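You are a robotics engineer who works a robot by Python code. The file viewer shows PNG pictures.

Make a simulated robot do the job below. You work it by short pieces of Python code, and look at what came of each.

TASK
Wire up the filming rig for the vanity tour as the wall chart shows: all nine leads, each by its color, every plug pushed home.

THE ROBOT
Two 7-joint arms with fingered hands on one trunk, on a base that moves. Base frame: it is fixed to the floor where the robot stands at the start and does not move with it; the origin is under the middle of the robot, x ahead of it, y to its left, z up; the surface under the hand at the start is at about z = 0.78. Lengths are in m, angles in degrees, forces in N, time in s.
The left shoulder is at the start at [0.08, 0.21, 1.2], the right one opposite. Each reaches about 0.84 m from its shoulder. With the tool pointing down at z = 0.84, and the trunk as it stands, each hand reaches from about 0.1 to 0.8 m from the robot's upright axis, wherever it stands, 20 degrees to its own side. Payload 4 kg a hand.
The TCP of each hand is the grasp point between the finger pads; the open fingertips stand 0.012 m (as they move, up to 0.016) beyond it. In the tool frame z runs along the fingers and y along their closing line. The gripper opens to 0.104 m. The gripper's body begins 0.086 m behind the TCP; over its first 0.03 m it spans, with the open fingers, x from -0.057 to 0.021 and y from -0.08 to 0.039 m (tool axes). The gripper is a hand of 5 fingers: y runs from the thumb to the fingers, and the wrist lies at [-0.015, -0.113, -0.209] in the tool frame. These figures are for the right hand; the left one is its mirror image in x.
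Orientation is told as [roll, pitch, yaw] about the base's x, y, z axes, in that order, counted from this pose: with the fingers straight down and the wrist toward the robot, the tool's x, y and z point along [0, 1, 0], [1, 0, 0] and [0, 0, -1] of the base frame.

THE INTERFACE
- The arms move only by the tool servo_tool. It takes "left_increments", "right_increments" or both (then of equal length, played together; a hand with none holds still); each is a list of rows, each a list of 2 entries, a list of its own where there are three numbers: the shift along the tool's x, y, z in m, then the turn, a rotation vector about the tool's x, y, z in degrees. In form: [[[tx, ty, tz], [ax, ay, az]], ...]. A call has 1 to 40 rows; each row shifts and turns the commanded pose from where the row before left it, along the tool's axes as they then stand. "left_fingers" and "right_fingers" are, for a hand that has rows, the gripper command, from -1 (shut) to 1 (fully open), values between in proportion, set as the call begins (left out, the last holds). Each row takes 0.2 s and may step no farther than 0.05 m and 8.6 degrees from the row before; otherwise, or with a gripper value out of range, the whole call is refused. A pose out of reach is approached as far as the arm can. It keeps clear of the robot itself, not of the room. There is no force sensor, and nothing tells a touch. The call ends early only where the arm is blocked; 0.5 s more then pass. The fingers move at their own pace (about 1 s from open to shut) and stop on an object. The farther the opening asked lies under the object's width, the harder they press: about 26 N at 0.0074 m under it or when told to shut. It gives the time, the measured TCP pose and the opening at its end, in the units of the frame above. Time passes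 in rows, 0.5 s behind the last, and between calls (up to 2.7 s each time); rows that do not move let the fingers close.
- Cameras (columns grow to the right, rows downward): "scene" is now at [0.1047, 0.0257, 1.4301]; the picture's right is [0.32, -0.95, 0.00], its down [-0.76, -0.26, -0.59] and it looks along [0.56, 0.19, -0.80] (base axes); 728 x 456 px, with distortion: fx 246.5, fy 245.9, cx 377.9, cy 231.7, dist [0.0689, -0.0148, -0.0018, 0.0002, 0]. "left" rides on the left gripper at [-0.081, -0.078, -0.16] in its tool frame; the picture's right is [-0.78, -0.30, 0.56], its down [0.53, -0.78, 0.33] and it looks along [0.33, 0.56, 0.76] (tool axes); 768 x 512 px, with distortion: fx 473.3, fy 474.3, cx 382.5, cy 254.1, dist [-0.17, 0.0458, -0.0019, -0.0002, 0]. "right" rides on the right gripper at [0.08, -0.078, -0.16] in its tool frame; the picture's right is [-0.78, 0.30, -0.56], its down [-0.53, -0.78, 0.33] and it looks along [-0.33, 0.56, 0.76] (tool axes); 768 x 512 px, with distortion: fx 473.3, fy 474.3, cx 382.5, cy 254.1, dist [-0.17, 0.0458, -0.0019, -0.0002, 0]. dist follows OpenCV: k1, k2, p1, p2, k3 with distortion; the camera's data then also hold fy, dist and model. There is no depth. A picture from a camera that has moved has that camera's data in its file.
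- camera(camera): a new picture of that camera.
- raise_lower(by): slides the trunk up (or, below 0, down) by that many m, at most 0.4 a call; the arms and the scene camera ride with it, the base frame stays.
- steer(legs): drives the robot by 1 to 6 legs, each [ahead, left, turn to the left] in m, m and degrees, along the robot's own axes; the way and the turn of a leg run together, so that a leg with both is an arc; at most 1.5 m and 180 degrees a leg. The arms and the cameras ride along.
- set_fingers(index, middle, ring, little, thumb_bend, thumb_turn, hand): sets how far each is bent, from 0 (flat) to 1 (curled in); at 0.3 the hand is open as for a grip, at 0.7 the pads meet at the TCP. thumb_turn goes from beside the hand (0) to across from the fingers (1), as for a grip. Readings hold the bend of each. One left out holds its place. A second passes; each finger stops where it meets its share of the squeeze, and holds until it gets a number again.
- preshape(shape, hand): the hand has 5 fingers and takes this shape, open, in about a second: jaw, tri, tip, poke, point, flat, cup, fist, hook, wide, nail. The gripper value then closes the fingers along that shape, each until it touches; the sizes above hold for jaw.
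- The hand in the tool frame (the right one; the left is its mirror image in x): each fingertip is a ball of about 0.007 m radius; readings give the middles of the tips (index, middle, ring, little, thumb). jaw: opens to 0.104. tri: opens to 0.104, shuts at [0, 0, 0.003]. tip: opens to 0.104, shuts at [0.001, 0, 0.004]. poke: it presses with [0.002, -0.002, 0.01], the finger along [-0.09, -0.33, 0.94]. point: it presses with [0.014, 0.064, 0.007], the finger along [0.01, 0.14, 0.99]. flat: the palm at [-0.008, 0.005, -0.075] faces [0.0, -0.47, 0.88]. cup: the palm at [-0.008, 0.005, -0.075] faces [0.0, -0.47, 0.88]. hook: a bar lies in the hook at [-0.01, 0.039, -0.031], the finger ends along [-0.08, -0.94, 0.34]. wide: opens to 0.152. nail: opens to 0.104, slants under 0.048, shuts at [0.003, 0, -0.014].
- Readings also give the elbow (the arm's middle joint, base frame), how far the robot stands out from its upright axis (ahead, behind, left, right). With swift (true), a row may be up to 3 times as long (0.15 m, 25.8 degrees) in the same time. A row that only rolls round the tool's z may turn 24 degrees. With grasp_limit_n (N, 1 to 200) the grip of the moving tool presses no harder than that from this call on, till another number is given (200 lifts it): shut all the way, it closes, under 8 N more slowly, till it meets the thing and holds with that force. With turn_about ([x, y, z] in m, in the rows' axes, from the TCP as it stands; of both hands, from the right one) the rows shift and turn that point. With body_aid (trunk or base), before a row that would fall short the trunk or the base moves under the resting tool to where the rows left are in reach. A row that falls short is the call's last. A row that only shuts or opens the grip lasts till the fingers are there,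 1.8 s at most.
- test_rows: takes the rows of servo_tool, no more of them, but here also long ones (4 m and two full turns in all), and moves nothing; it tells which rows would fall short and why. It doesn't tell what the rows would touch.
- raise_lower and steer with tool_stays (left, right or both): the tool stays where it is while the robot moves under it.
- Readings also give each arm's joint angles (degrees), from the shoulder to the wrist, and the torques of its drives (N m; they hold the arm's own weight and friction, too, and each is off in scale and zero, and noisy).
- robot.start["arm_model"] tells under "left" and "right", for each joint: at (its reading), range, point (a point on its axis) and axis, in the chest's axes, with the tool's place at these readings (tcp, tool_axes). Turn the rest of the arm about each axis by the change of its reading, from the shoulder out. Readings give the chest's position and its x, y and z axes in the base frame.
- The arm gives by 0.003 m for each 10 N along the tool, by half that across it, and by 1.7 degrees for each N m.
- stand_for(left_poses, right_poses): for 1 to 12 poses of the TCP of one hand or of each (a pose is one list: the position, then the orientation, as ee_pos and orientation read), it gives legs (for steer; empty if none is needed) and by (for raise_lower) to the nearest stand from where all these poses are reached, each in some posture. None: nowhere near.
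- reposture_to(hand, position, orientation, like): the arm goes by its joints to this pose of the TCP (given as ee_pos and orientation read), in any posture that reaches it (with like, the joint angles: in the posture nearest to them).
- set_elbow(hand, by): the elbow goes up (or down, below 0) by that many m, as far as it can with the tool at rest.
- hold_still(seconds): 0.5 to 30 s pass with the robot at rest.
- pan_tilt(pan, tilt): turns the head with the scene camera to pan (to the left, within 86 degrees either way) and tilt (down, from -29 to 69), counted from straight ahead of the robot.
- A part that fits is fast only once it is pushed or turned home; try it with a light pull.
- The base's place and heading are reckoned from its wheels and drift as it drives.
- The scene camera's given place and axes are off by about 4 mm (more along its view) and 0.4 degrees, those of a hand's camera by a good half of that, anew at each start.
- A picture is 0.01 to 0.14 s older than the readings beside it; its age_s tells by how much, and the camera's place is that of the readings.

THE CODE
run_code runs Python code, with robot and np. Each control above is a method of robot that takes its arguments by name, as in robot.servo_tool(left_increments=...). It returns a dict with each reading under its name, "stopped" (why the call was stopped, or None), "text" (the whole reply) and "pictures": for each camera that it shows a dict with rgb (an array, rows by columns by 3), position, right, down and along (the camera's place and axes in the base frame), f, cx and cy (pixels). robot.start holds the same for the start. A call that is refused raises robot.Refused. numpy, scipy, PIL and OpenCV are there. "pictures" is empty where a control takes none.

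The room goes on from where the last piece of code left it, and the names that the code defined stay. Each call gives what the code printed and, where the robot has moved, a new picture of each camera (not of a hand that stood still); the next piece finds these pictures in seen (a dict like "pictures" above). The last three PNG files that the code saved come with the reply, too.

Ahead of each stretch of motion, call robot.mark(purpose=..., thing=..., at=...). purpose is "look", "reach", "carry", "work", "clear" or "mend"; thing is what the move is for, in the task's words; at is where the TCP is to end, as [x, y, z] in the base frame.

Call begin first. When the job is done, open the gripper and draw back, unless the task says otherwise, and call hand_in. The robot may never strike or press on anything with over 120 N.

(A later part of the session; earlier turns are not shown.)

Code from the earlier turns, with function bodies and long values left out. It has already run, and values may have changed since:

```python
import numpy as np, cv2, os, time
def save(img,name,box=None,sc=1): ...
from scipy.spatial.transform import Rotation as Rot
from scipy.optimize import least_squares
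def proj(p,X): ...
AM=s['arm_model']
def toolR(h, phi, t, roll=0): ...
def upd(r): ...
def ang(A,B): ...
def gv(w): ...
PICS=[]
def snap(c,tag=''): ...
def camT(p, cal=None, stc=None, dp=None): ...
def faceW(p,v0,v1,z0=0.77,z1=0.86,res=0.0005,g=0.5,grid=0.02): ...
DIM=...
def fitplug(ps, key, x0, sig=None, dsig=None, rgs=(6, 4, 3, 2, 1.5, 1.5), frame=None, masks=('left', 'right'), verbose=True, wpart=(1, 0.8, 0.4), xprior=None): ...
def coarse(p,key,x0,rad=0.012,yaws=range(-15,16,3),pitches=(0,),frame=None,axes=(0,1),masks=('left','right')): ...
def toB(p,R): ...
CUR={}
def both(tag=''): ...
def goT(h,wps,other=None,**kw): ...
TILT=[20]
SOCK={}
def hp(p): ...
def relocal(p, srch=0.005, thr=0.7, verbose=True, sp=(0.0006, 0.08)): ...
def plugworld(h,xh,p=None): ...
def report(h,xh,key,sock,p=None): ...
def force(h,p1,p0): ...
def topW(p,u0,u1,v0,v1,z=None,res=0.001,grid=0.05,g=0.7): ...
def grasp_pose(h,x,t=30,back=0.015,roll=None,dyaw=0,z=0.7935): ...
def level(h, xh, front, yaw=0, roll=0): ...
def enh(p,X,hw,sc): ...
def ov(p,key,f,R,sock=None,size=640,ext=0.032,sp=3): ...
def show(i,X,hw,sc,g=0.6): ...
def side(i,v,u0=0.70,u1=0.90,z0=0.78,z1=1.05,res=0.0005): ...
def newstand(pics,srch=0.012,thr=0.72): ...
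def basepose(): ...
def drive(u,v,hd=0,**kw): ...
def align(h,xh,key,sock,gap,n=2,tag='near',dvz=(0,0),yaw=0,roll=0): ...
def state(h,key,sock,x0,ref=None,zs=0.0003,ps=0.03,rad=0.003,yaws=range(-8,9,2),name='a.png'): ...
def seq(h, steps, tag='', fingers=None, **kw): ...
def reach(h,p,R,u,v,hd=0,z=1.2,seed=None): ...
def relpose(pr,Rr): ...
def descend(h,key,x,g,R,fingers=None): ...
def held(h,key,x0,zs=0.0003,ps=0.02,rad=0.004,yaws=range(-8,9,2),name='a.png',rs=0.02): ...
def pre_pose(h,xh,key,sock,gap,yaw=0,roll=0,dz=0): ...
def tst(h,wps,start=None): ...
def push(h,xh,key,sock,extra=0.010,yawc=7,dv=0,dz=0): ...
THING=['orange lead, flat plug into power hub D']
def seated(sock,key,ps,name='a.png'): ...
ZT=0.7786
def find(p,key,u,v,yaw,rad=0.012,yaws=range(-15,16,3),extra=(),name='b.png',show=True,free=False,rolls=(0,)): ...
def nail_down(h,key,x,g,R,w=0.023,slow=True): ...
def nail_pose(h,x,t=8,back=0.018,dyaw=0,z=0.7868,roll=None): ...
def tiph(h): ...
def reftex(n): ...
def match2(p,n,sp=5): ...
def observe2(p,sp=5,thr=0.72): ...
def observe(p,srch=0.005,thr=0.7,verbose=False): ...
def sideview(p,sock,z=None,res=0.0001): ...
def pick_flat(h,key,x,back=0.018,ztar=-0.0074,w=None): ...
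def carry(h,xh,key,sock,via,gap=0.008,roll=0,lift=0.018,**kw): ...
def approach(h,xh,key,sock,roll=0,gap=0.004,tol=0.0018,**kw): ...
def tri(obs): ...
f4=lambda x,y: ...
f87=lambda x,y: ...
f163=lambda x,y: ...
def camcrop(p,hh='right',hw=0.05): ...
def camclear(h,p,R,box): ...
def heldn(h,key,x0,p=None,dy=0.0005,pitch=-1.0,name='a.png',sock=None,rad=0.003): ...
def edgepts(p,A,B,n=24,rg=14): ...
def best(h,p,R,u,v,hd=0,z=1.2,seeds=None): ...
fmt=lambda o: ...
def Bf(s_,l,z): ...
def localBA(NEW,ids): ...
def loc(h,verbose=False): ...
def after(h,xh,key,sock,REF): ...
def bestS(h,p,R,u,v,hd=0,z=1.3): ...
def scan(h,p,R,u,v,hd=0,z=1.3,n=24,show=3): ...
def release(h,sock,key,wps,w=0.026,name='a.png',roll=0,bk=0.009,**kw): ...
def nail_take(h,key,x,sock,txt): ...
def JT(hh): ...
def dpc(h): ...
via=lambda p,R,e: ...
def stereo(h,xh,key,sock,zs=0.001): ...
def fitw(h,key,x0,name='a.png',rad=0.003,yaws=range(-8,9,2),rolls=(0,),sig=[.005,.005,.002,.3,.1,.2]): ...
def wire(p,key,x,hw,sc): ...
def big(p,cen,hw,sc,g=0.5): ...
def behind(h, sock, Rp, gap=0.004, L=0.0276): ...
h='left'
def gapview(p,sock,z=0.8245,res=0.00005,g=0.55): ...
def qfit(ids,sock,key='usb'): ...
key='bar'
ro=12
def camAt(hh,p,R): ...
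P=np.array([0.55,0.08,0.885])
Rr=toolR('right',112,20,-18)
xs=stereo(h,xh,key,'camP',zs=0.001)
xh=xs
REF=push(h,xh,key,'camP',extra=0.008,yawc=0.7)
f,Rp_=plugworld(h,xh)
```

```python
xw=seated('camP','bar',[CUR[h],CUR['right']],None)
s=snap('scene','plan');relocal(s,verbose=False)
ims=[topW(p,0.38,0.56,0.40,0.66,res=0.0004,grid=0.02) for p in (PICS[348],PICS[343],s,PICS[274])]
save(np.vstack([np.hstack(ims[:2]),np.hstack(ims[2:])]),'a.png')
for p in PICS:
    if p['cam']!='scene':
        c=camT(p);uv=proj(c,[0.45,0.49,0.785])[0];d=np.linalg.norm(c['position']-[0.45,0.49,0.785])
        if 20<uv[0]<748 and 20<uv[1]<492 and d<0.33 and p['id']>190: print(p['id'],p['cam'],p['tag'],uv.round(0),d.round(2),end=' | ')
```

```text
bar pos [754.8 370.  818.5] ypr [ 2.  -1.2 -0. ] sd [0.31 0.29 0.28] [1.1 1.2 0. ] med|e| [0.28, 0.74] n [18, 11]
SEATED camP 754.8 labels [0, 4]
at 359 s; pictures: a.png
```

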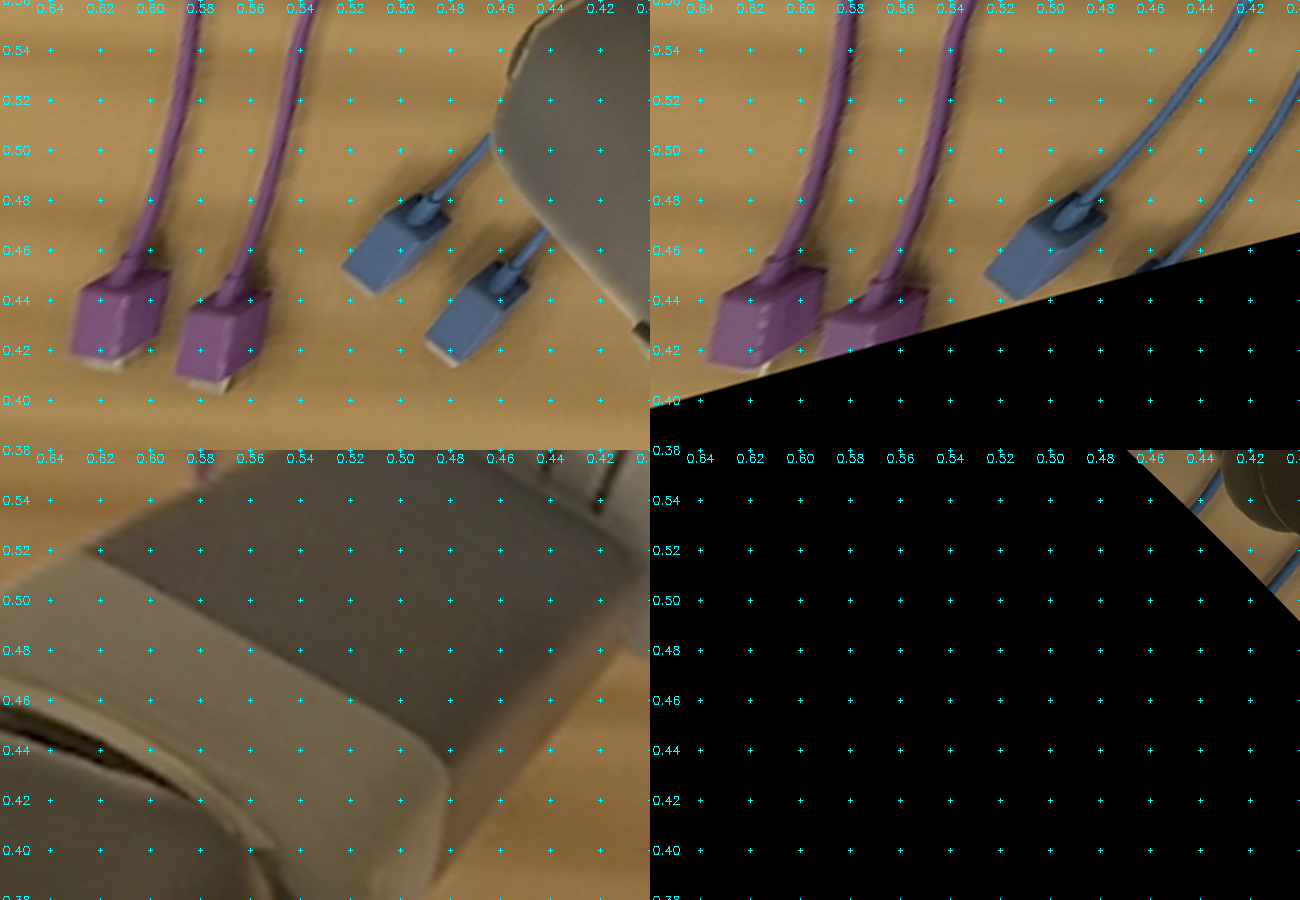

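```python
print(np.array(AM['left']['range']).round().tolist())
xb2=np.array([0.430,0.476,ZT+0.006,np.radians(138),0,0]);xb1=np.array([0.456,0.510,ZT+0.006,np.radians(138),0,0])
g2,R2=grasp_pose('left',xb2,back=0.018)
pc=SOCK['camV']+[-0.012,0,0.0074]
print('L pick',scan('left',g2,R2,0.150,0.168,0.3,1.30,n=40,show=8))
print('L camV',scan('left',pc,toolR('left',4,30,0),0.150,0.168,0.3,1.30,n=40,show=8))
for ph,P in ((90,(0.52,0.43,0.86)),(45,(0.62,0.38,0.86))):
    print(ph,scan('left',P,toolR('left',ph,30,0),0.150,0.168,0.3,1.30,n=30,show=6))
g1,R1=grasp_pose('right',xb1,back=0.018)
print('R pick',scan('right',g1,R1,0.150,0.168,0.3,1.30,n=30,show=5))
print('R recI',scan('right',SOCK['recI']+[-0.012,0,0.0074],toolR('right',-4,30,0),0.150,0.168,0.3,1.30,n=30,show=5))
for v in (0.35,0.45,0.55):
    print('R camV',v,scan('right',pc,toolR('right',-4,30,0),0.152,v,0,1.30,n=20,show=3))
```

```text
[[-107.0, 107.0], [-66.0, 124.0], [-147.0, 147.0], [2.0, 147.0], [-164.0, 164.0], [-115.0, 115.0], [-172.0, 172.0]]
L pick ['[45, 57, -115, 53, -81, 94, 70] m21', '[-18, 57, 116, 53, 82, 94, 17] m21', '[47, 54, -110, 53, 93, -96, -110] m19', '[-19, 55, 112, 53, -94, -96, -163] m9']
L camV ['[-48, 40, 60, 47, 96, 62, -51] m45', '[-49, 42, 65, 47, -88, -61, 129] m43', '[-38, 34, 32, 47, -65, -71, 132] m40', '[-22, 32, -2, 47, -46, -78, 137] m35', '[2, 66, -121, 47, -132, 77, -4] m26', '[-39, 74, 145, 47, 163, -39, 164] m1']
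90 ['[-45, 63, 110, 63, 68, 89, -6] m26', '[22, 71, -123, 63, -84, 98, 55] m17', '[23, 69, -120, 63, 93, -100, -125] m15', '[-47, 56, 100, 63, -100, -96, 172] m0', '[-32, 81, 142, 63, -150, -73, -172] m0']
45 ['[-59, 55, 96, 60, 71, 77, -29] m38', '[-56, 41, 69, 60, 97, 92, -31] m23', '[-59, 48, 83, 60, -96, -85, 149] m23', '[7, 72, -124, 60, -105, 96, 28] m19', '[7, 71, -122, 60, 74, -97, -152] m18']
R pick ['[-73, 41, 51, 34, 15, -36, -26] m32', '[-42, 39, -42, 34, 55, -24, 7] m32', '[-39, 63, -128, 35, 35, 3, 111] m19', '[-34, 52, -94, 35, -94, 11, -157] m15', '[-40, 64, -133, 35, -121, -4, -88] m14']
R recI ['[-36, 34, 61, 58, -72, -52, 111] m56', '[-41, 42, 80, 58, 93, 43, -71] m56', '[-30, 29, 46, 58, 116, 57, -67] m48', '[-6, 24, 2, 58, -46, -67, 121] m48', '[25, 67, -126, 58, -142, 70, -8] m21']
R camV 0.35 ['[-42, 54, 37, 13, -80, -76, 155] m11', '[-45, 57, 69, 13, 69, 72, -24] m11', '[-36, 53, -16, 13, -32, -80, 158] m11']
R camV 0.45 ['[-52, 48, 75, 42, 78, 60, -44] m40', '[-44, 39, 41, 42, 106, 71, -44] m40', '[-48, 42, 54, 42, -83, -67, 135] m37']
R camV 0.55 ['[-49, 43, 78, 54, 88, 51, -59] m52', '[-39, 32, 44, 54, 112, 64, -57] m51', '[-43, 35, 56, 54, -75, -60, 122] m50']
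at 359 s; pictures: none, as the robot has not moved
```

```python
for v in (0.42,0.45,0.48):
    print(v,'recI',scan('right',SOCK['recI']+[-0.006,0,0.0074],toolR('right',-5,30,0),0.152,v,0,1.30,n=16,show=2),'camV',scan('right',pc+[0.006,0,0],toolR('right',-5,30,0),0.152,v,0,1.30,n=16,show=2))
def ptr(hh,R):
    best_=None
    f=lambda y:Rot.from_matrix(toolR(hh,*y).T@R).as_rotvec()
    o=min((least_squares(f,[ph,10,0]) for ph in(-150,-60,0,60,150)),key=lambda o:o.cost);return o.x.round(0)
for i in (269,248,102): p,R=hp(PICS[i]);print(i,p.round(3),ptr('left',R),np.round(PICS[i]['r']['left_joint angles']))
out=[];pl,Rl0=hp(CUR['left'])
for P in [(0.57,0.62,0.91)]:
  for ph in range(-160,-40,10):
    for t in range(-10,45,5):
        for rr in range(-30,45,5):
            Rr=toolR('left',ph,t,rr);c=camAt('left',np.array(P),Rr);uv=proj(c,np.array([SOCK['camV']+[-0.02,0,0],SOCK['recI']]))
            if (uv[:,0]>330).all() and (uv[:,0]<680).all() and (uv[:,1]>25).all() and (uv[:,1]<220).all():
                out.append((round(ang(Rr,Rl0)),P,ph,t,rr,uv.round(0).tolist(),c['position'].round(2).tolist(),(np.array(P)+Rr@[0.015,-0.113,-0.209]).round(2).tolist()))
out.sort(key=lambda o:o[0])
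for o in out[:5]+out[20:300:25]: print(o)
```

```text
0.42 recI ['[11, 42, 47, 38, -61, -33, 85] m36', '[5, 51, 80, 38, 95, 23, -101] m36'] camV ['[-49, 52, 73, 32, 74, 64, -37] m30', '[-45, 46, 49, 32, -84, -71, 142] m30']
0.45 recI ['[18, 45, 43, 32, -61, -31, 85] m30', '[12, 53, 79, 32, 91, 22, -100] m30'] camV ['[-50, 49, 74, 39, 77, 61, -42] m37', '[-46, 43, 52, 39, -84, -68, 137] m35']
0.48 recI ['[46, 63, -116, 23, -138, 33, -48] m21', '[26, 49, 37, 23, -62, -29, 88] m21'] camV ['[-50, 47, 75, 44, 80, 58, -47] m42', '[-40, 38, 39, 44, 109, 70, -46] m42']
269 [0.56  0.683 0.93 ] [-128.   10.   18.] [ 23.  18. -12.  85.  58. -87. -62.]
248 [0.497 0.709 0.92 ] [-50.  14.   5.] [ 22. -12. -24. 117.  -8. -62.  25.]
102 [0.53  0.669 0.946] [-143.    2.   26.] [  74.   34.  -20.   83.   82. -115.  -71.]
(123, (0.57, 0.62, 0.91), -110, 40, 15, [[511.0, 172.0], [676.0, 88.0]], [0.47, 0.7, 1.06], [0.48, 0.81, 1.03])
(125, (0.57, 0.62, 0.91), -110, 40, 20, [[512.0, 194.0], [674.0, 111.0]], [0.46, 0.7, 1.05], [0.47, 0.81, 1.01])
(126, (0.57, 0.62, 0.91), -110, 40, 25, [[514.0, 216.0], [672.0, 134.0]], [0.45, 0.71, 1.03], [0.46, 0.81, 1.0])
(130, (0.57, 0.62, 0.91), -120, 25, 25, [[511.0, 172.0], [658.0, 46.0]], [0.44, 0.69, 1.04], [0.47, 0.8, 1.03])
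(130, (0.57, 0.62, 0.91), -120, 30, 20, [[489.0, 162.0], [635.0, 45.0]], [0.46, 0.69, 1.05], [0.49, 0.8, 1.03])
(138, (0.57, 0.62, 0.91), -130, 20, 25, [[472.0, 167.0], [594.0, 30.0]], [0.45, 0.7, 1.04], [0.48, 0.8, 1.04])
(148, (0.57, 0.62, 0.91), -140, 25, 20, [[396.0, 166.0], [493.0, 34.0]], [0.48, 0.72, 1.05], [0.54, 0.81, 1.04])
(159, (0.57, 0.62, 0.91), -160, -5, 30, [[424.0, 210.0], [475.0, 57.0]], [0.43, 0.72, 1.0], [0.5, 0.81, 1.03])
at 359 s; pictures: none, as the robot has not moved
```

```python
seq(h,[([-0.011,0,0],[0,0,-1.5],3,SOCK['camP'])],tag='pull')
loc('left');force(h,CUR[h],REF)
xw=seated('camP','bar',[CUR[h],CUR['right']])
```

```text
[left 372] asked [-10.9   0.5   0. ] moved [-3.9  1.6 -0.5] turn [-0.1 -0.3 -1.7] at [0.7306 0.3733 0.8079] w 0.0055 t 359.6
force on plug (u,v,z) [-4.9 -0.7 -0.3] resid [-0.64  0.93 -0.12 -1.19 -0.02 -0.01  0.09]
bar pos [753.6 370.1 818.7] ypr [ 1.8 -0.3  0. ] sd [0.24 0.27 0.24] [1. 1. 0.] med|e| [0.21, 0.29] n [22, 17]
SEATED camP 753.6 labels [0, 5]
at 360 s; pictures: scene, a.png
```

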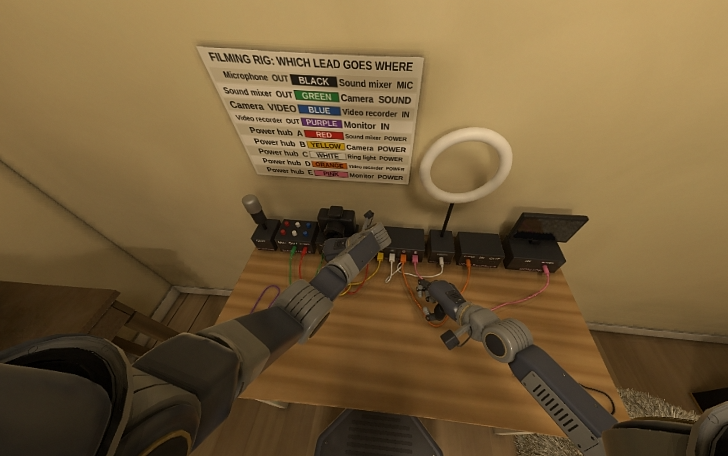

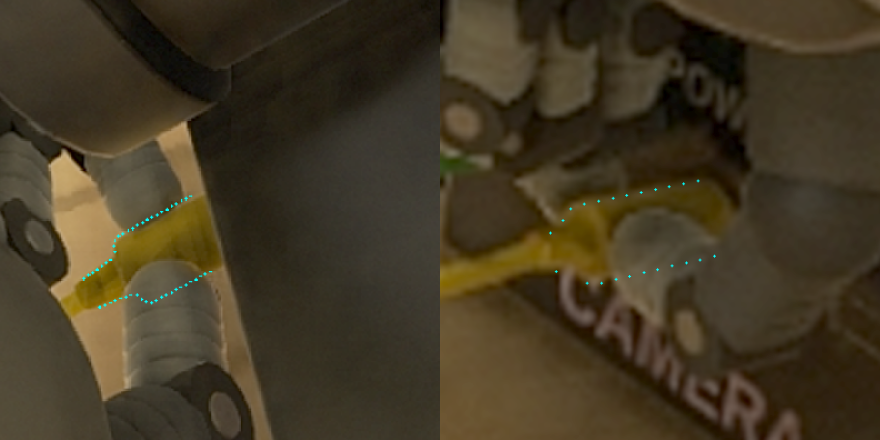

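```python
Pw=np.array([0.575,0.35,0.91]);Rw=toolR('left',-112,35,18)
xw=release(h,'camP','bar',lambda p,R:[(np.array([0.67,0.36,0.875]),toolR('left',-25,14,12)),(Pw,Rw)],w=0.023,roll=12,bk=0.012,name=None) if False else None
p,R=hp(CUR[h]);up=np.array([0,-np.sin(np.radians(12)),np.cos(np.radians(12))])
W=[(p+0.0008*up+[0.001,0,0],R,0.0004),(p+[-0.012,0,0]+0.028*up,R,0.012),(np.array([0.67,0.36,0.875]),toolR('left',-25,14,12)),(Pw,Rw)]
robot.mark(purpose="clear",thing='yellow lead, round plug',at=toB(Pw,Rw)[0].tolist())
goT(h,W,fingers=gv(0.023),tag='off')
loc('left');loc('right');xw=seated('camP','bar',[CUR['right']])
```

```text
[left 374] rows 24 err mm [-4.9 -0.5  1.8] deg 0.34 at [0.5701 0.3495 0.9118] w 0.0235 q [14, 2, 19, 91, 63, -87, -48] elb [0.22 0.37 1.  ] t 365.6
bar pos [753.1 369.9 818.4] ypr [ 1.5 -1.1  0. ] sd [0.48 0.27 0.23] [1.7 1.2 0. ] med|e| [0.23] n [50]
SEATED camP 753.1 labels [9]
at 366 s; pictures: scene, left, a.png
```

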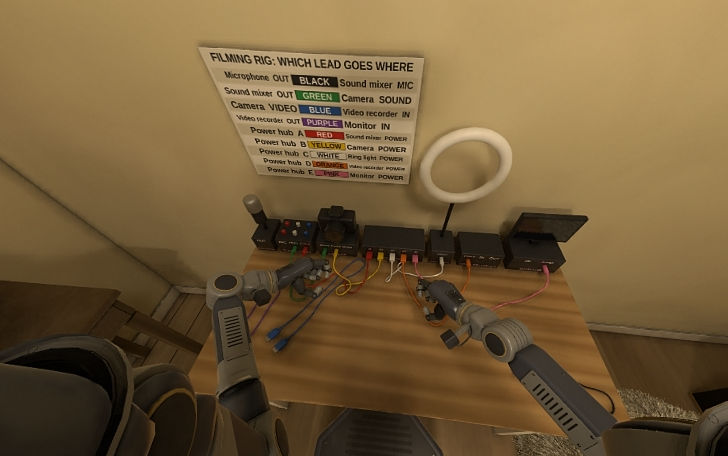

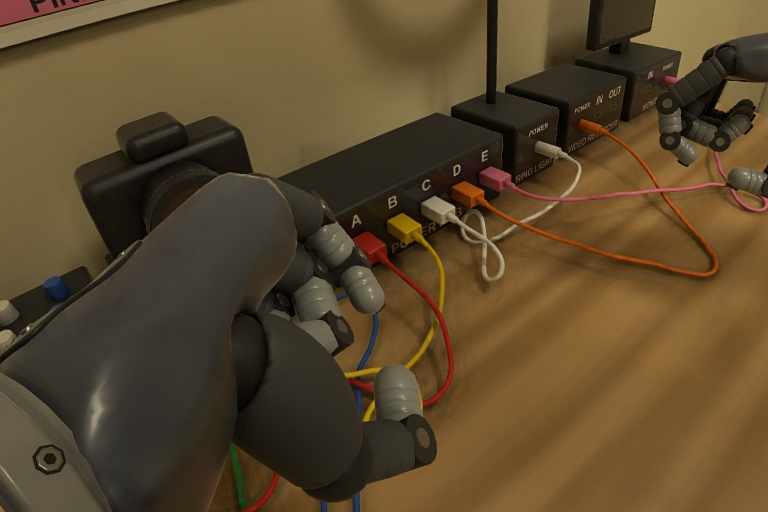

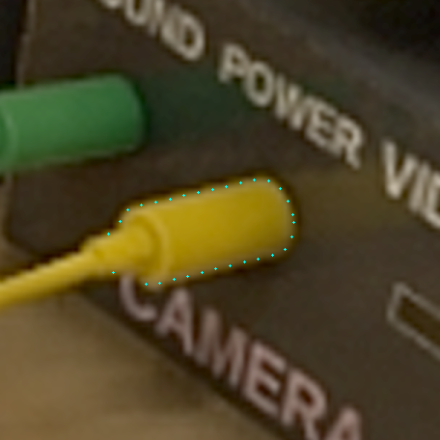

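```python
h='right';TILT[0]=30;THING[0]='blue lead, first plug into Camera VIDEO'
robot.mark(purpose="reach",thing='blue lead, first plug',at=toB(np.array([0.443,0.464,0.792]),np.eye(3))[0].tolist())
drive(0.152,0.44,0.3)
a,b=both('stand');newstand([a,b]);print(basepose())
s=snap('scene','plan');relocal(s,verbose=False)
save(topW(s,0.35,0.80,0.05,0.72,res=0.0008),'b.png')
```

```text
STOPPED: stopped in leg 1: the robot was blocked (the scanner: something stands in the base's way); the commanded pose is now the measured one
leg [0.006 0.272 0.   ] base now [0.152 0.434 0.264] t 371.9
 pic 376 left 14 labels, med res 0.1 dp [-0.1  0.1  0. ]
 pic 377 right 7 labels, med res 0.13 dp [ 0.2 -0.1 -0.3]
stand 9 [3.1 2.5] 0.21
(np.float64(0.1531996557472282), np.float64(0.4337020063386671), np.float64(0.5088586446558908))
at 372 s; pictures: scene, right, left, b.png
```

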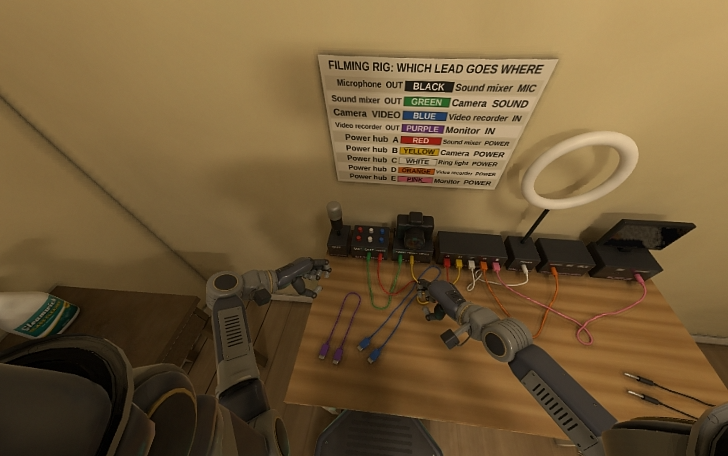

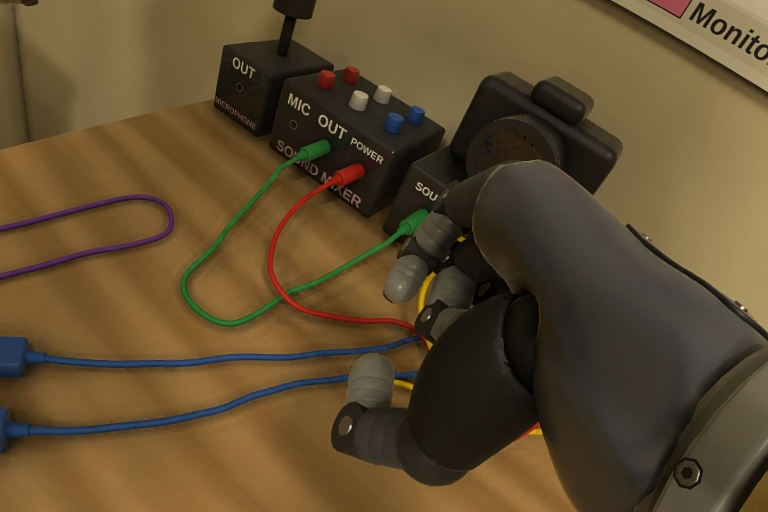

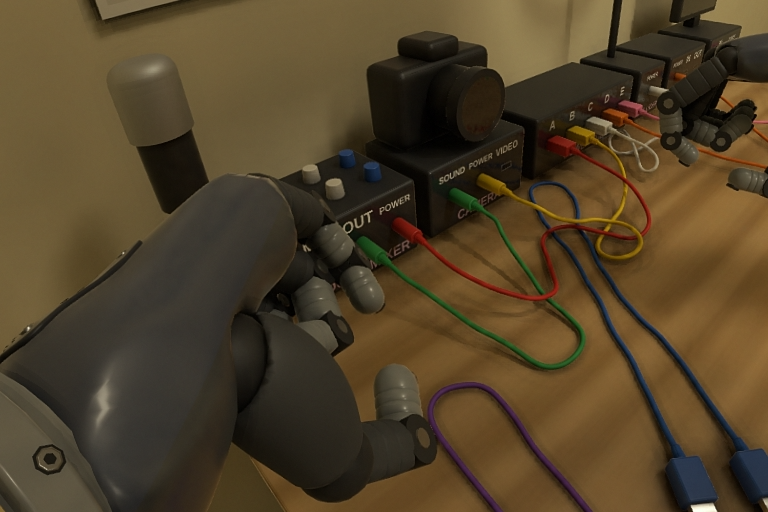

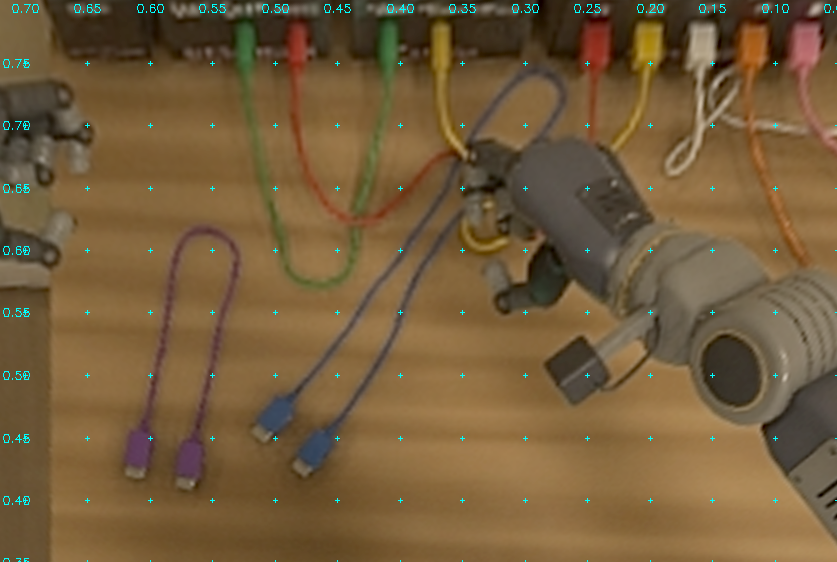

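```python
DIM['hdmi']=('flat',np.array([0.0276,0.022,0.012,0.0015,0.009,0.014,0.0045,0.0009,0.01,0.0039,0.0028]));key='hdmi'
for s_ in ('camP','camS','mixP','mixO'): qfit([CUR['left']['id']],s_,'bar')
xb2=np.array([0.431,0.474,ZT+0.006,np.radians(140),0,0])
g,R=grasp_pose(h,xb2,back=0.018)
W=[(g+[0,0,0.045],R)]
print(tst(h,W+[(g,R)]))
upd(robot.preshape(shape='tip',hand=h))
goT(h,W,fingers=gv(0.032),tag='hover',step=0.03)
loc('left');print(loc(h))
x=find(CUR[h],key,0.431,0.474,140,extra=[CUR['left']])
```

```text
[376] camP bar pos [753.  370.5 818.5] ypr [-0.7 -0.7  0. ] sd [0.65 0.62 0.29] [2.3 1.8 0. ] med|e| [0.23] n [53]
[376] camS bar pos [753.3 410.3 818.5] ypr [-0.7 -0.4  0. ] sd [0.63 0.53 0.29] [2.2 1.9 0. ] med|e| [0.21] n [52]
[376] mixP bar pos [752.9 480.6 818.5] ypr [-2.1 -0.1  0. ] sd [0.6  0.41 0.3 ] [1.6 1.7 0. ] med|e| [0.24] n [56]
[376] mixO bar pos [752.9 520.5 818.5] ypr [-1.1 -0.2  0. ] sd [1.36 0.4  0.3 ] [2.  2.5 0. ] med|e| [0.09] n [30]
(7, True, 'every row is in reach')
[right 380] rows 7 err mm [-0.7 -0.7  1.8] deg 0.18 at [0.4454 0.4605 0.8403] w 0.0308 q [-89, -20, 54, 97, 56, -55, -18] elb [0.22 0.11 1.02] t 375.3
6
hdmi pos [424.3 475.2 784.5] ypr [141.7  -0.5  -0.2] sd [0.09 0.11 0.17] [0.5 0.6 0.8] med|e| [0.19, 0.24] n [99, 72]
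at 375 s; pictures: scene, right, b.png
```

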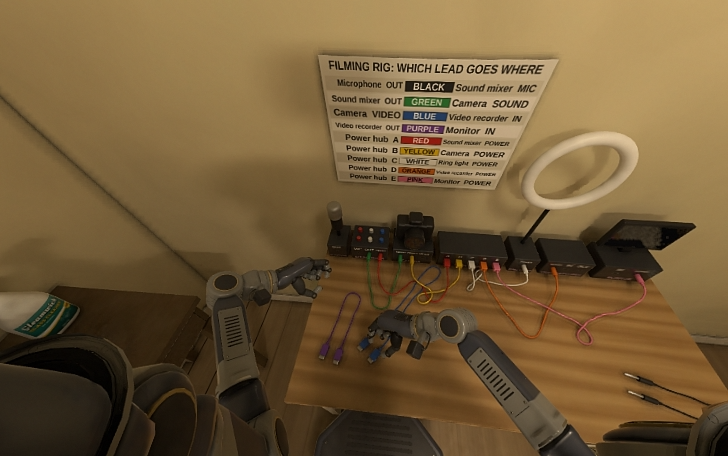

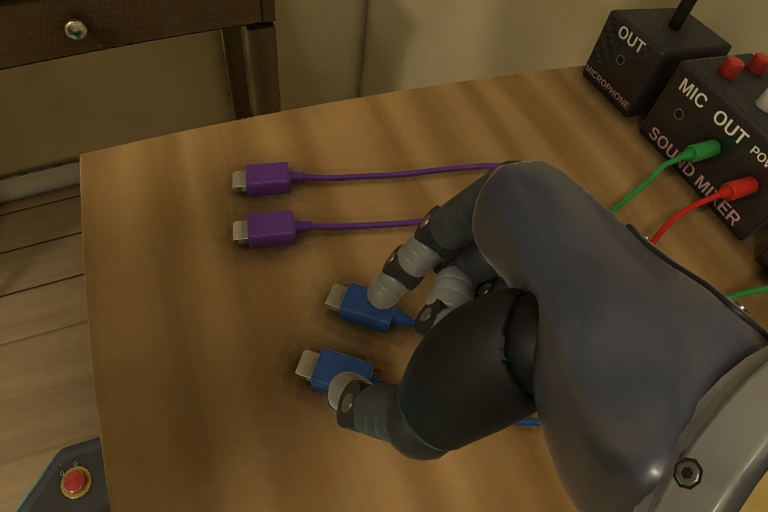

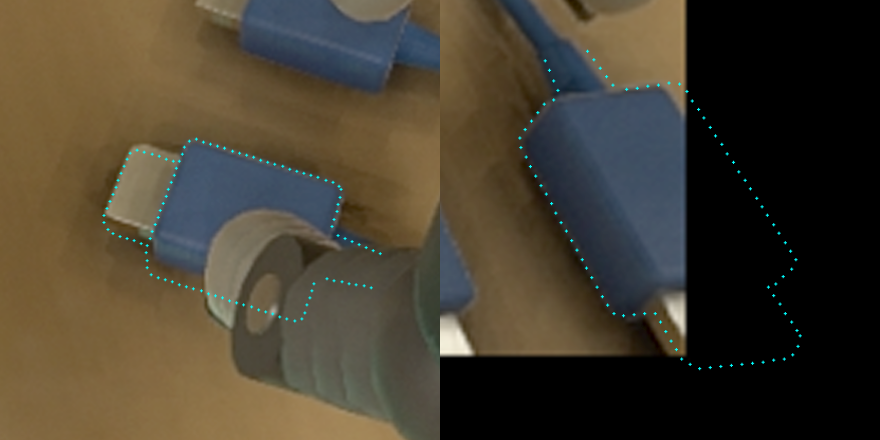

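```python
a=CUR[h];b=CUR['left']
DIM['hdmi']=('flat',np.array([0.0276,0.019,0.012,0.0015,0.009,0.014,0.0045,0.0009,0.01,0.0039,0.0028]))
ds=np.array([2,2,1,0.3,2,2,1,0.3,0.1,0.1,0.1])*1e-3
ims=[];XP={}
for nm,(u,v,yw),ex in (('b2',(0.425,0.474,141),[b]),('b1',(0.452,0.508,141),[b]),('p2',(0.415,0.571,172),[]),('p1',(0.423,0.613,172),[])):
    x0=coarse(a,key,[u,v,ZT+0.006,np.radians(yw),0,0],rad=0.008,yaws=range(-9,10,3))
    xx,dd,im=fitplug([a]+ex,key,x0,sig=[.02,.02,.0003,.5,.015,.015],dsig=ds,rgs=(2.5,2,1.5,1.2));XP[nm]=xx;ims.append(im[:,:440])
save(np.hstack(ims),'a.png')
im1,_=big(a,XP['b2'][:3],30,9);im2,_=big(a,XP['p2'][:3],30,9);im3,_=big(b,XP['b1'][:3],30,9)
save(np.hstack([im1,im2,im3]),'b.png')
save(np.hstack([faceW(PICS[375],0.31,0.35,0.805,0.835,res=0.0001,grid=0.005),faceW(PICS[292],0.31,0.35,0.805,0.835,res=0.0001,grid=0.005),faceW(PICS[135],-0.15,-0.11,0.805,0.835,res=0.0001,grid=0.005),faceW(PICS[135],-0.19,-0.15,0.805,0.835,res=0.0001,grid=0.005)]),'c.png')
```

```text
hdmi pos [425.1 476.1 784.4] ypr [141.9  -0.    0. ] sd [0.09 0.09 0.15] [0.4 0.5 0.8] med|e| [0.12, 0.13] n [112, 72]
  dims [27.48 19.36 12.12  1.67  9.16 14.06  4.67  0.97 10.    3.9   2.8 ] sd [0.2  0.27 0.5  0.26 0.18 0.42 0.82 0.24 0.1  0.1  0.1 ]
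hdmi pos [452.5 508.6 784.6] ypr [140.1   0.2  -0.1] sd [0.1  0.09 0.14] [0.3 0.5 0.8] med|e| [0.13, 0.24] n [128, 97]
  dims [27.55 18.98 12.57  1.71  9.19 14.    4.46  0.91 10.    3.91  2.8 ] sd [0.22 0.35 0.5  0.26 0.21 0.59 0.91 0.26 0.1  0.1  0.1 ]
hdmi pos [413.6 571.9 784.6] ypr [168.3   0.1   0. ] sd [0.12 0.26 0.3 ] [0.6 0.7 0.9] med|e| [0.08] n [145]
  dims [27.71 19.36 11.91  1.61  9.15 14.23  4.47  0.95 10.    3.9   2.79] sd [0.18 0.73 0.85 0.27 0.21 0.81 0.91 0.25 0.1  0.1  0.1 ]
hdmi pos [422.  613.3 784.6] ypr [168.2   0.3   0. ] sd [0.13 0.32 0.3 ] [0.7 0.7 0.9] med|e| [0.11] n [130]
  dims [27.77 19.43 11.88  1.61  9.28 14.38  4.58  0.96 10.    3.9   2.8 ] sd [0.19 0.87 0.83 0.27 0.24 0.96 0.88 0.28 0.1  0.1  0.1 ]
at 375 s; pictures: a.png, b.png, c.png
```

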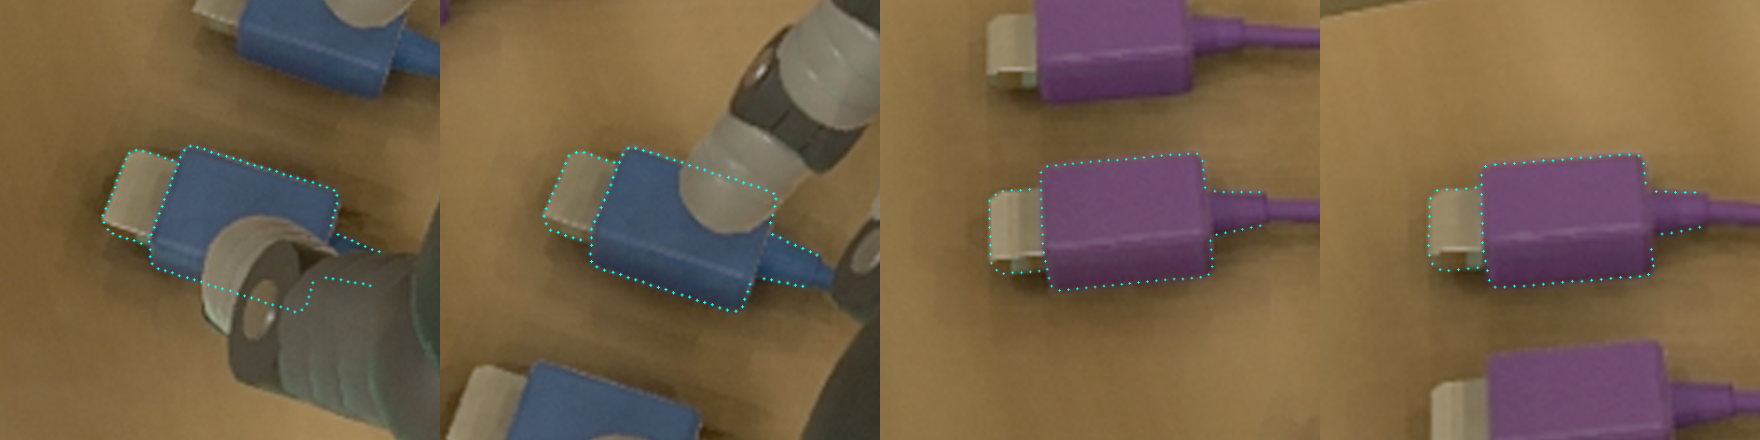

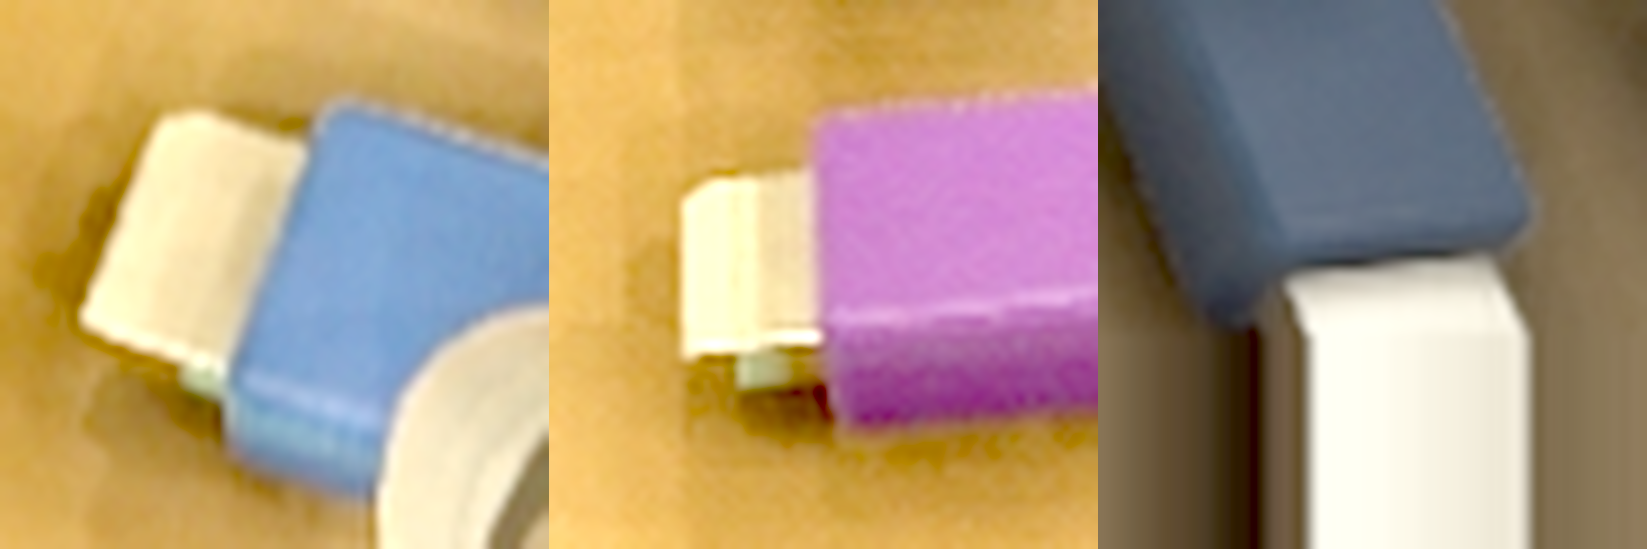

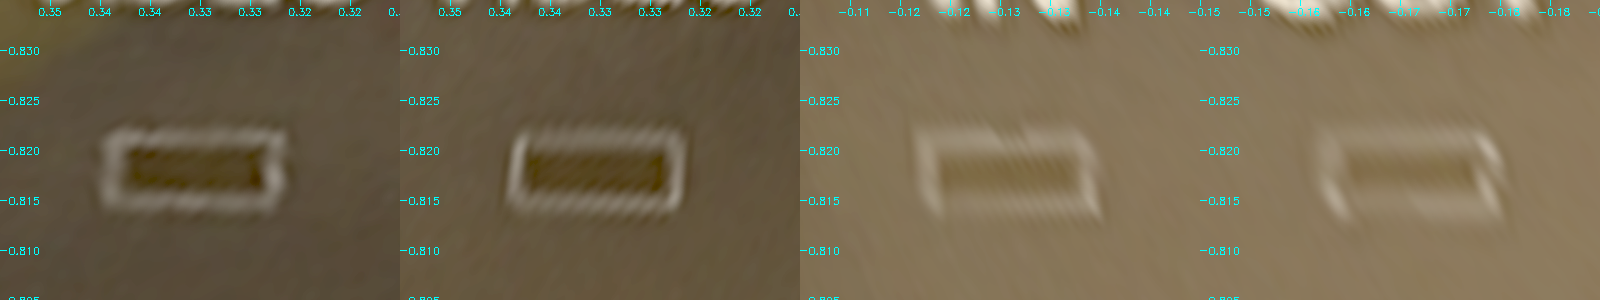

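```python
DIM['hdmi']=('flat',np.array([0.0276,0.0191,0.012,0.0016,0.0092,0.014,0.0045,0.0009,0.01,0.0039,0.0028]))
x=XP['b2']
xh=pick_flat(h,key,x)
```

```text
[right 382] rows 5 err mm [0.4 0.6 1.5] deg 0.42 at [0.4411 0.4644 0.7936] w 0.0309 q [-89, -18, 52, 87, 61, -51, -29] elb [0.22 0.12 1.02] t 376.6
hdmi pos [425.  475.2 784.8] ypr [142.3   0.5   0.1] sd [0.07 0.14 0.27] [0.3 0.5 0.6] med|e| [0.24] n [183]
in hand [19.2  1.8 -8.4] [0.4 0.6 2. ] tips [[-0.1, 23.5, 4.4], [0.9, -24.4, 2.9]] tq [-0.65, 0.34, 0.67, 6.23, 0.09, 0.23, -0.01] z 0.7932
force on plug (u,v,z) [-0.6  1.  -3. ] resid [ 0.33  0.41  0.09 -0.12 -0.02 -0.05  0.04]
[right 384] moved mm [ 0.4 -0.4 -0.3] turn [-0.  0. -0.] at [0.4415 0.4641 0.7933] w 0.0315 tq [-0.81, 0.09, 0.41, 5.45, -0.15, 0.24, -0.1] t 376.9
hdmi pos [424.9 475.1 785. ] ypr [142.2   0.9   0.2] sd [0.07 0.11 0.19] [0.3 0.5 0.6] med|e| [0.32] n [187]
force on plug (u,v,z) [-0.5  1.8 -5.5] resid [ 0.3   0.37  0.08 -0.11 -0.   -0.05  0.  ]
in hand [19.6  1.9 -8. ]
[right 386] w 0.0111 tips [[1.5, 9.4, 4.1], [2.2, -18.8, 2.8]] at [0.4422 0.4668 0.7918] tq [-0.2, -0.36, 0.16, 5.89, 0.13, 0.63, -0.12] t 378.6
hdmi pos [19.4  6.4 -6.1] ypr [1.4 1.6 1.6] sd [0.07 0.13 0.28] [0.4 0.6 1. ] med|e| [0.16] n [126]
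   tips [[1.5, 9.4, 4.1], [2.2, -18.8, 2.8]]
at 379 s; pictures: scene, right, a.png
```

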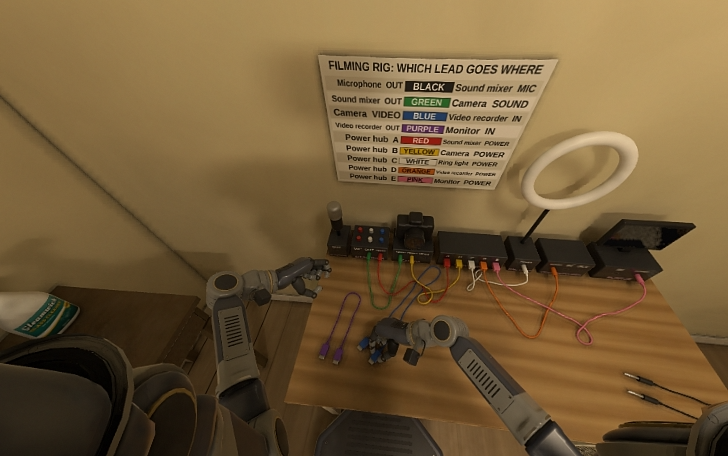

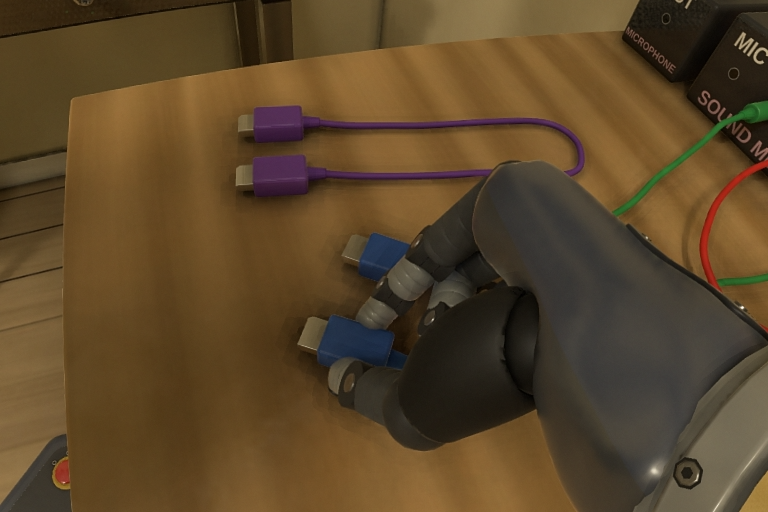

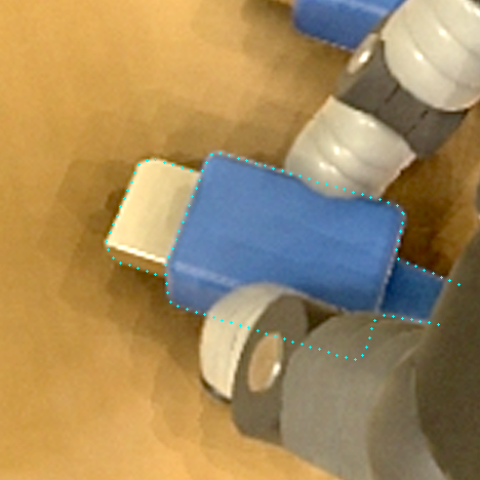

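```python
sock='camV'
carry(h,xh,key,sock,lambda p,R,e:[(np.array([0.50,0.41,0.85]),toolR(h,105,30,0)),(np.array([0.61,0.345,0.87]),toolR(h,45,30,0))],gap=0.008)
xh=state(h,key,sock,xh);xs=stereo(h,xh,key,sock)
```

```text
[right 388] rows 25 err mm [-1.5 -2.3 -1.7] deg 0.24 at [0.7156 0.3217 0.8225] w 0.0129 q [-35, 28, 7, 53, -53, -81, 140] elb [0.33 0.3  1.02] t 384.1
pic 388 right labels 6 shift mm [-0.9 -0.3 -0.6] rot [-0.02  0.11  0.06] res 0.53
tips [[1.4, 9.8, 3.4], [3.8, -18.1, 2.9]]
hdmi pos [20.4  6.  -6.2] ypr [-0.3  1.1  2.1] sd [0.07 0.15 0.28] [0.4 0.8 1.5] med|e| [0.12] n [115]
tip-socket mm [-9.8 -3.5 -2.4] front gap 19.0 ypr [-1.8 -0.4  0.4]
hdmi pos [20.5  5.6 -6.9] ypr [-0.5  1.5  2.5] sd [0.07 0.2  0.43] [0.4 0.8 1.4] med|e| [0.11, 0.23] n [113, 29]
tip-socket mm [-9.7 -3.9 -3.2] front gap 18.9 ypr [-2.  -0.1  0.7]
at 384 s; pictures: scene, right, a.png
```

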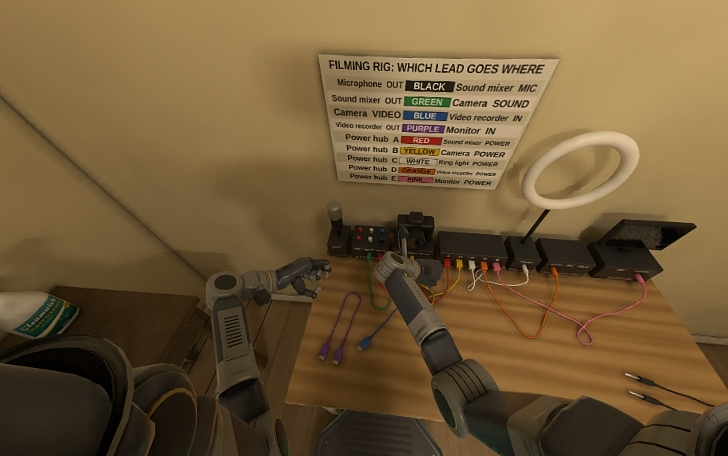

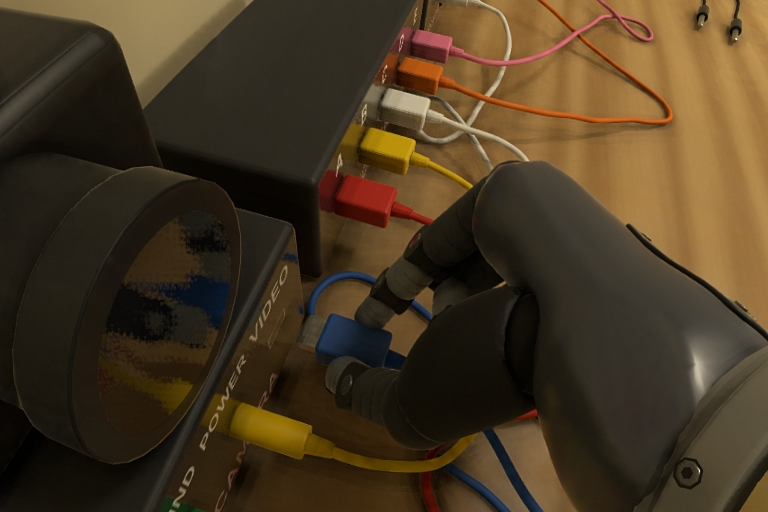

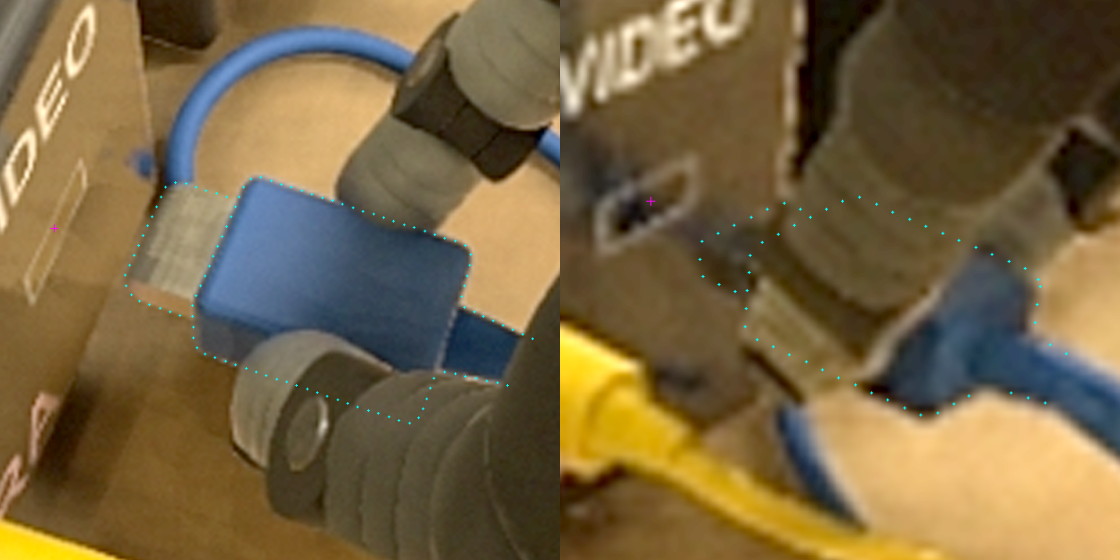

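```python
xh=(xh+xs)/2
robot.mark(purpose="work",thing=THING[0],at=toB(hp(CUR[h])[0]+[0.019,0.0037,0.0028],np.eye(3))[0].tolist())
align(h,xh,key,sock,0.003);relocal(CUR[h])
xh=state(h,key,sock,xh,rad=0.002);xs=stereo(h,xh,key,sock)
qfit([CUR[h]['id']],'camP','bar');
```

```text
align by mm [6.9 2.8 3. ] rot [-0.5  0.3  1.9]
[right 390] moved mm [7.5 2.3 1.6] turn [-0.4  0.2  1.9] at [0.7231 0.324  0.824 ] w 0.0129 tq [0.1, 8.5, -1.22, 7.25, -1.03, -0.04, -0.03] t 385.8
pic 390 right labels 7 shift mm [-1.1  0.4  1.2] rot [0.11 0.19 0.12] res {'tA': 1.2, 'tB': 0.3, 'tC': 0.1, 'tD': 0.2, 'tE': 0.3, 'camP': 0.1, 'camV': 0.5}
tips [[1.4, 9.8, 3.4], [3.7, -19.3, 2.5]]
hdmi pos [20.4  5.7 -6.7] ypr [-0.7  1.5  2.7] sd [0.07 0.14 0.27] [0.4 0.8 1.5] med|e| [0.14] n [121]
tip-socket mm [-2.7 -0.4  0.4] front gap 11.9 ypr [-0.3  0.1  0.4]
hdmi pos [20.5  5.4 -7.3] ypr [-0.7  1.6  3.1] sd [0.07 0.18 0.37] [0.4 0.7 1.4] med|e| [0.15, 0.13] n [120, 27]
tip-socket mm [-2.6 -0.7 -0.3] front gap 11.8 ypr [-0.3  0.2  0.8]
[390] camP bar pos [753.  370.3 818.7] ypr [ 0.3 -0.9  0. ] sd [0.1  0.1  0.29] [0.3 1.1 0. ] med|e| [0.27] n [159]
at 386 s; pictures: scene, right, a.png
```

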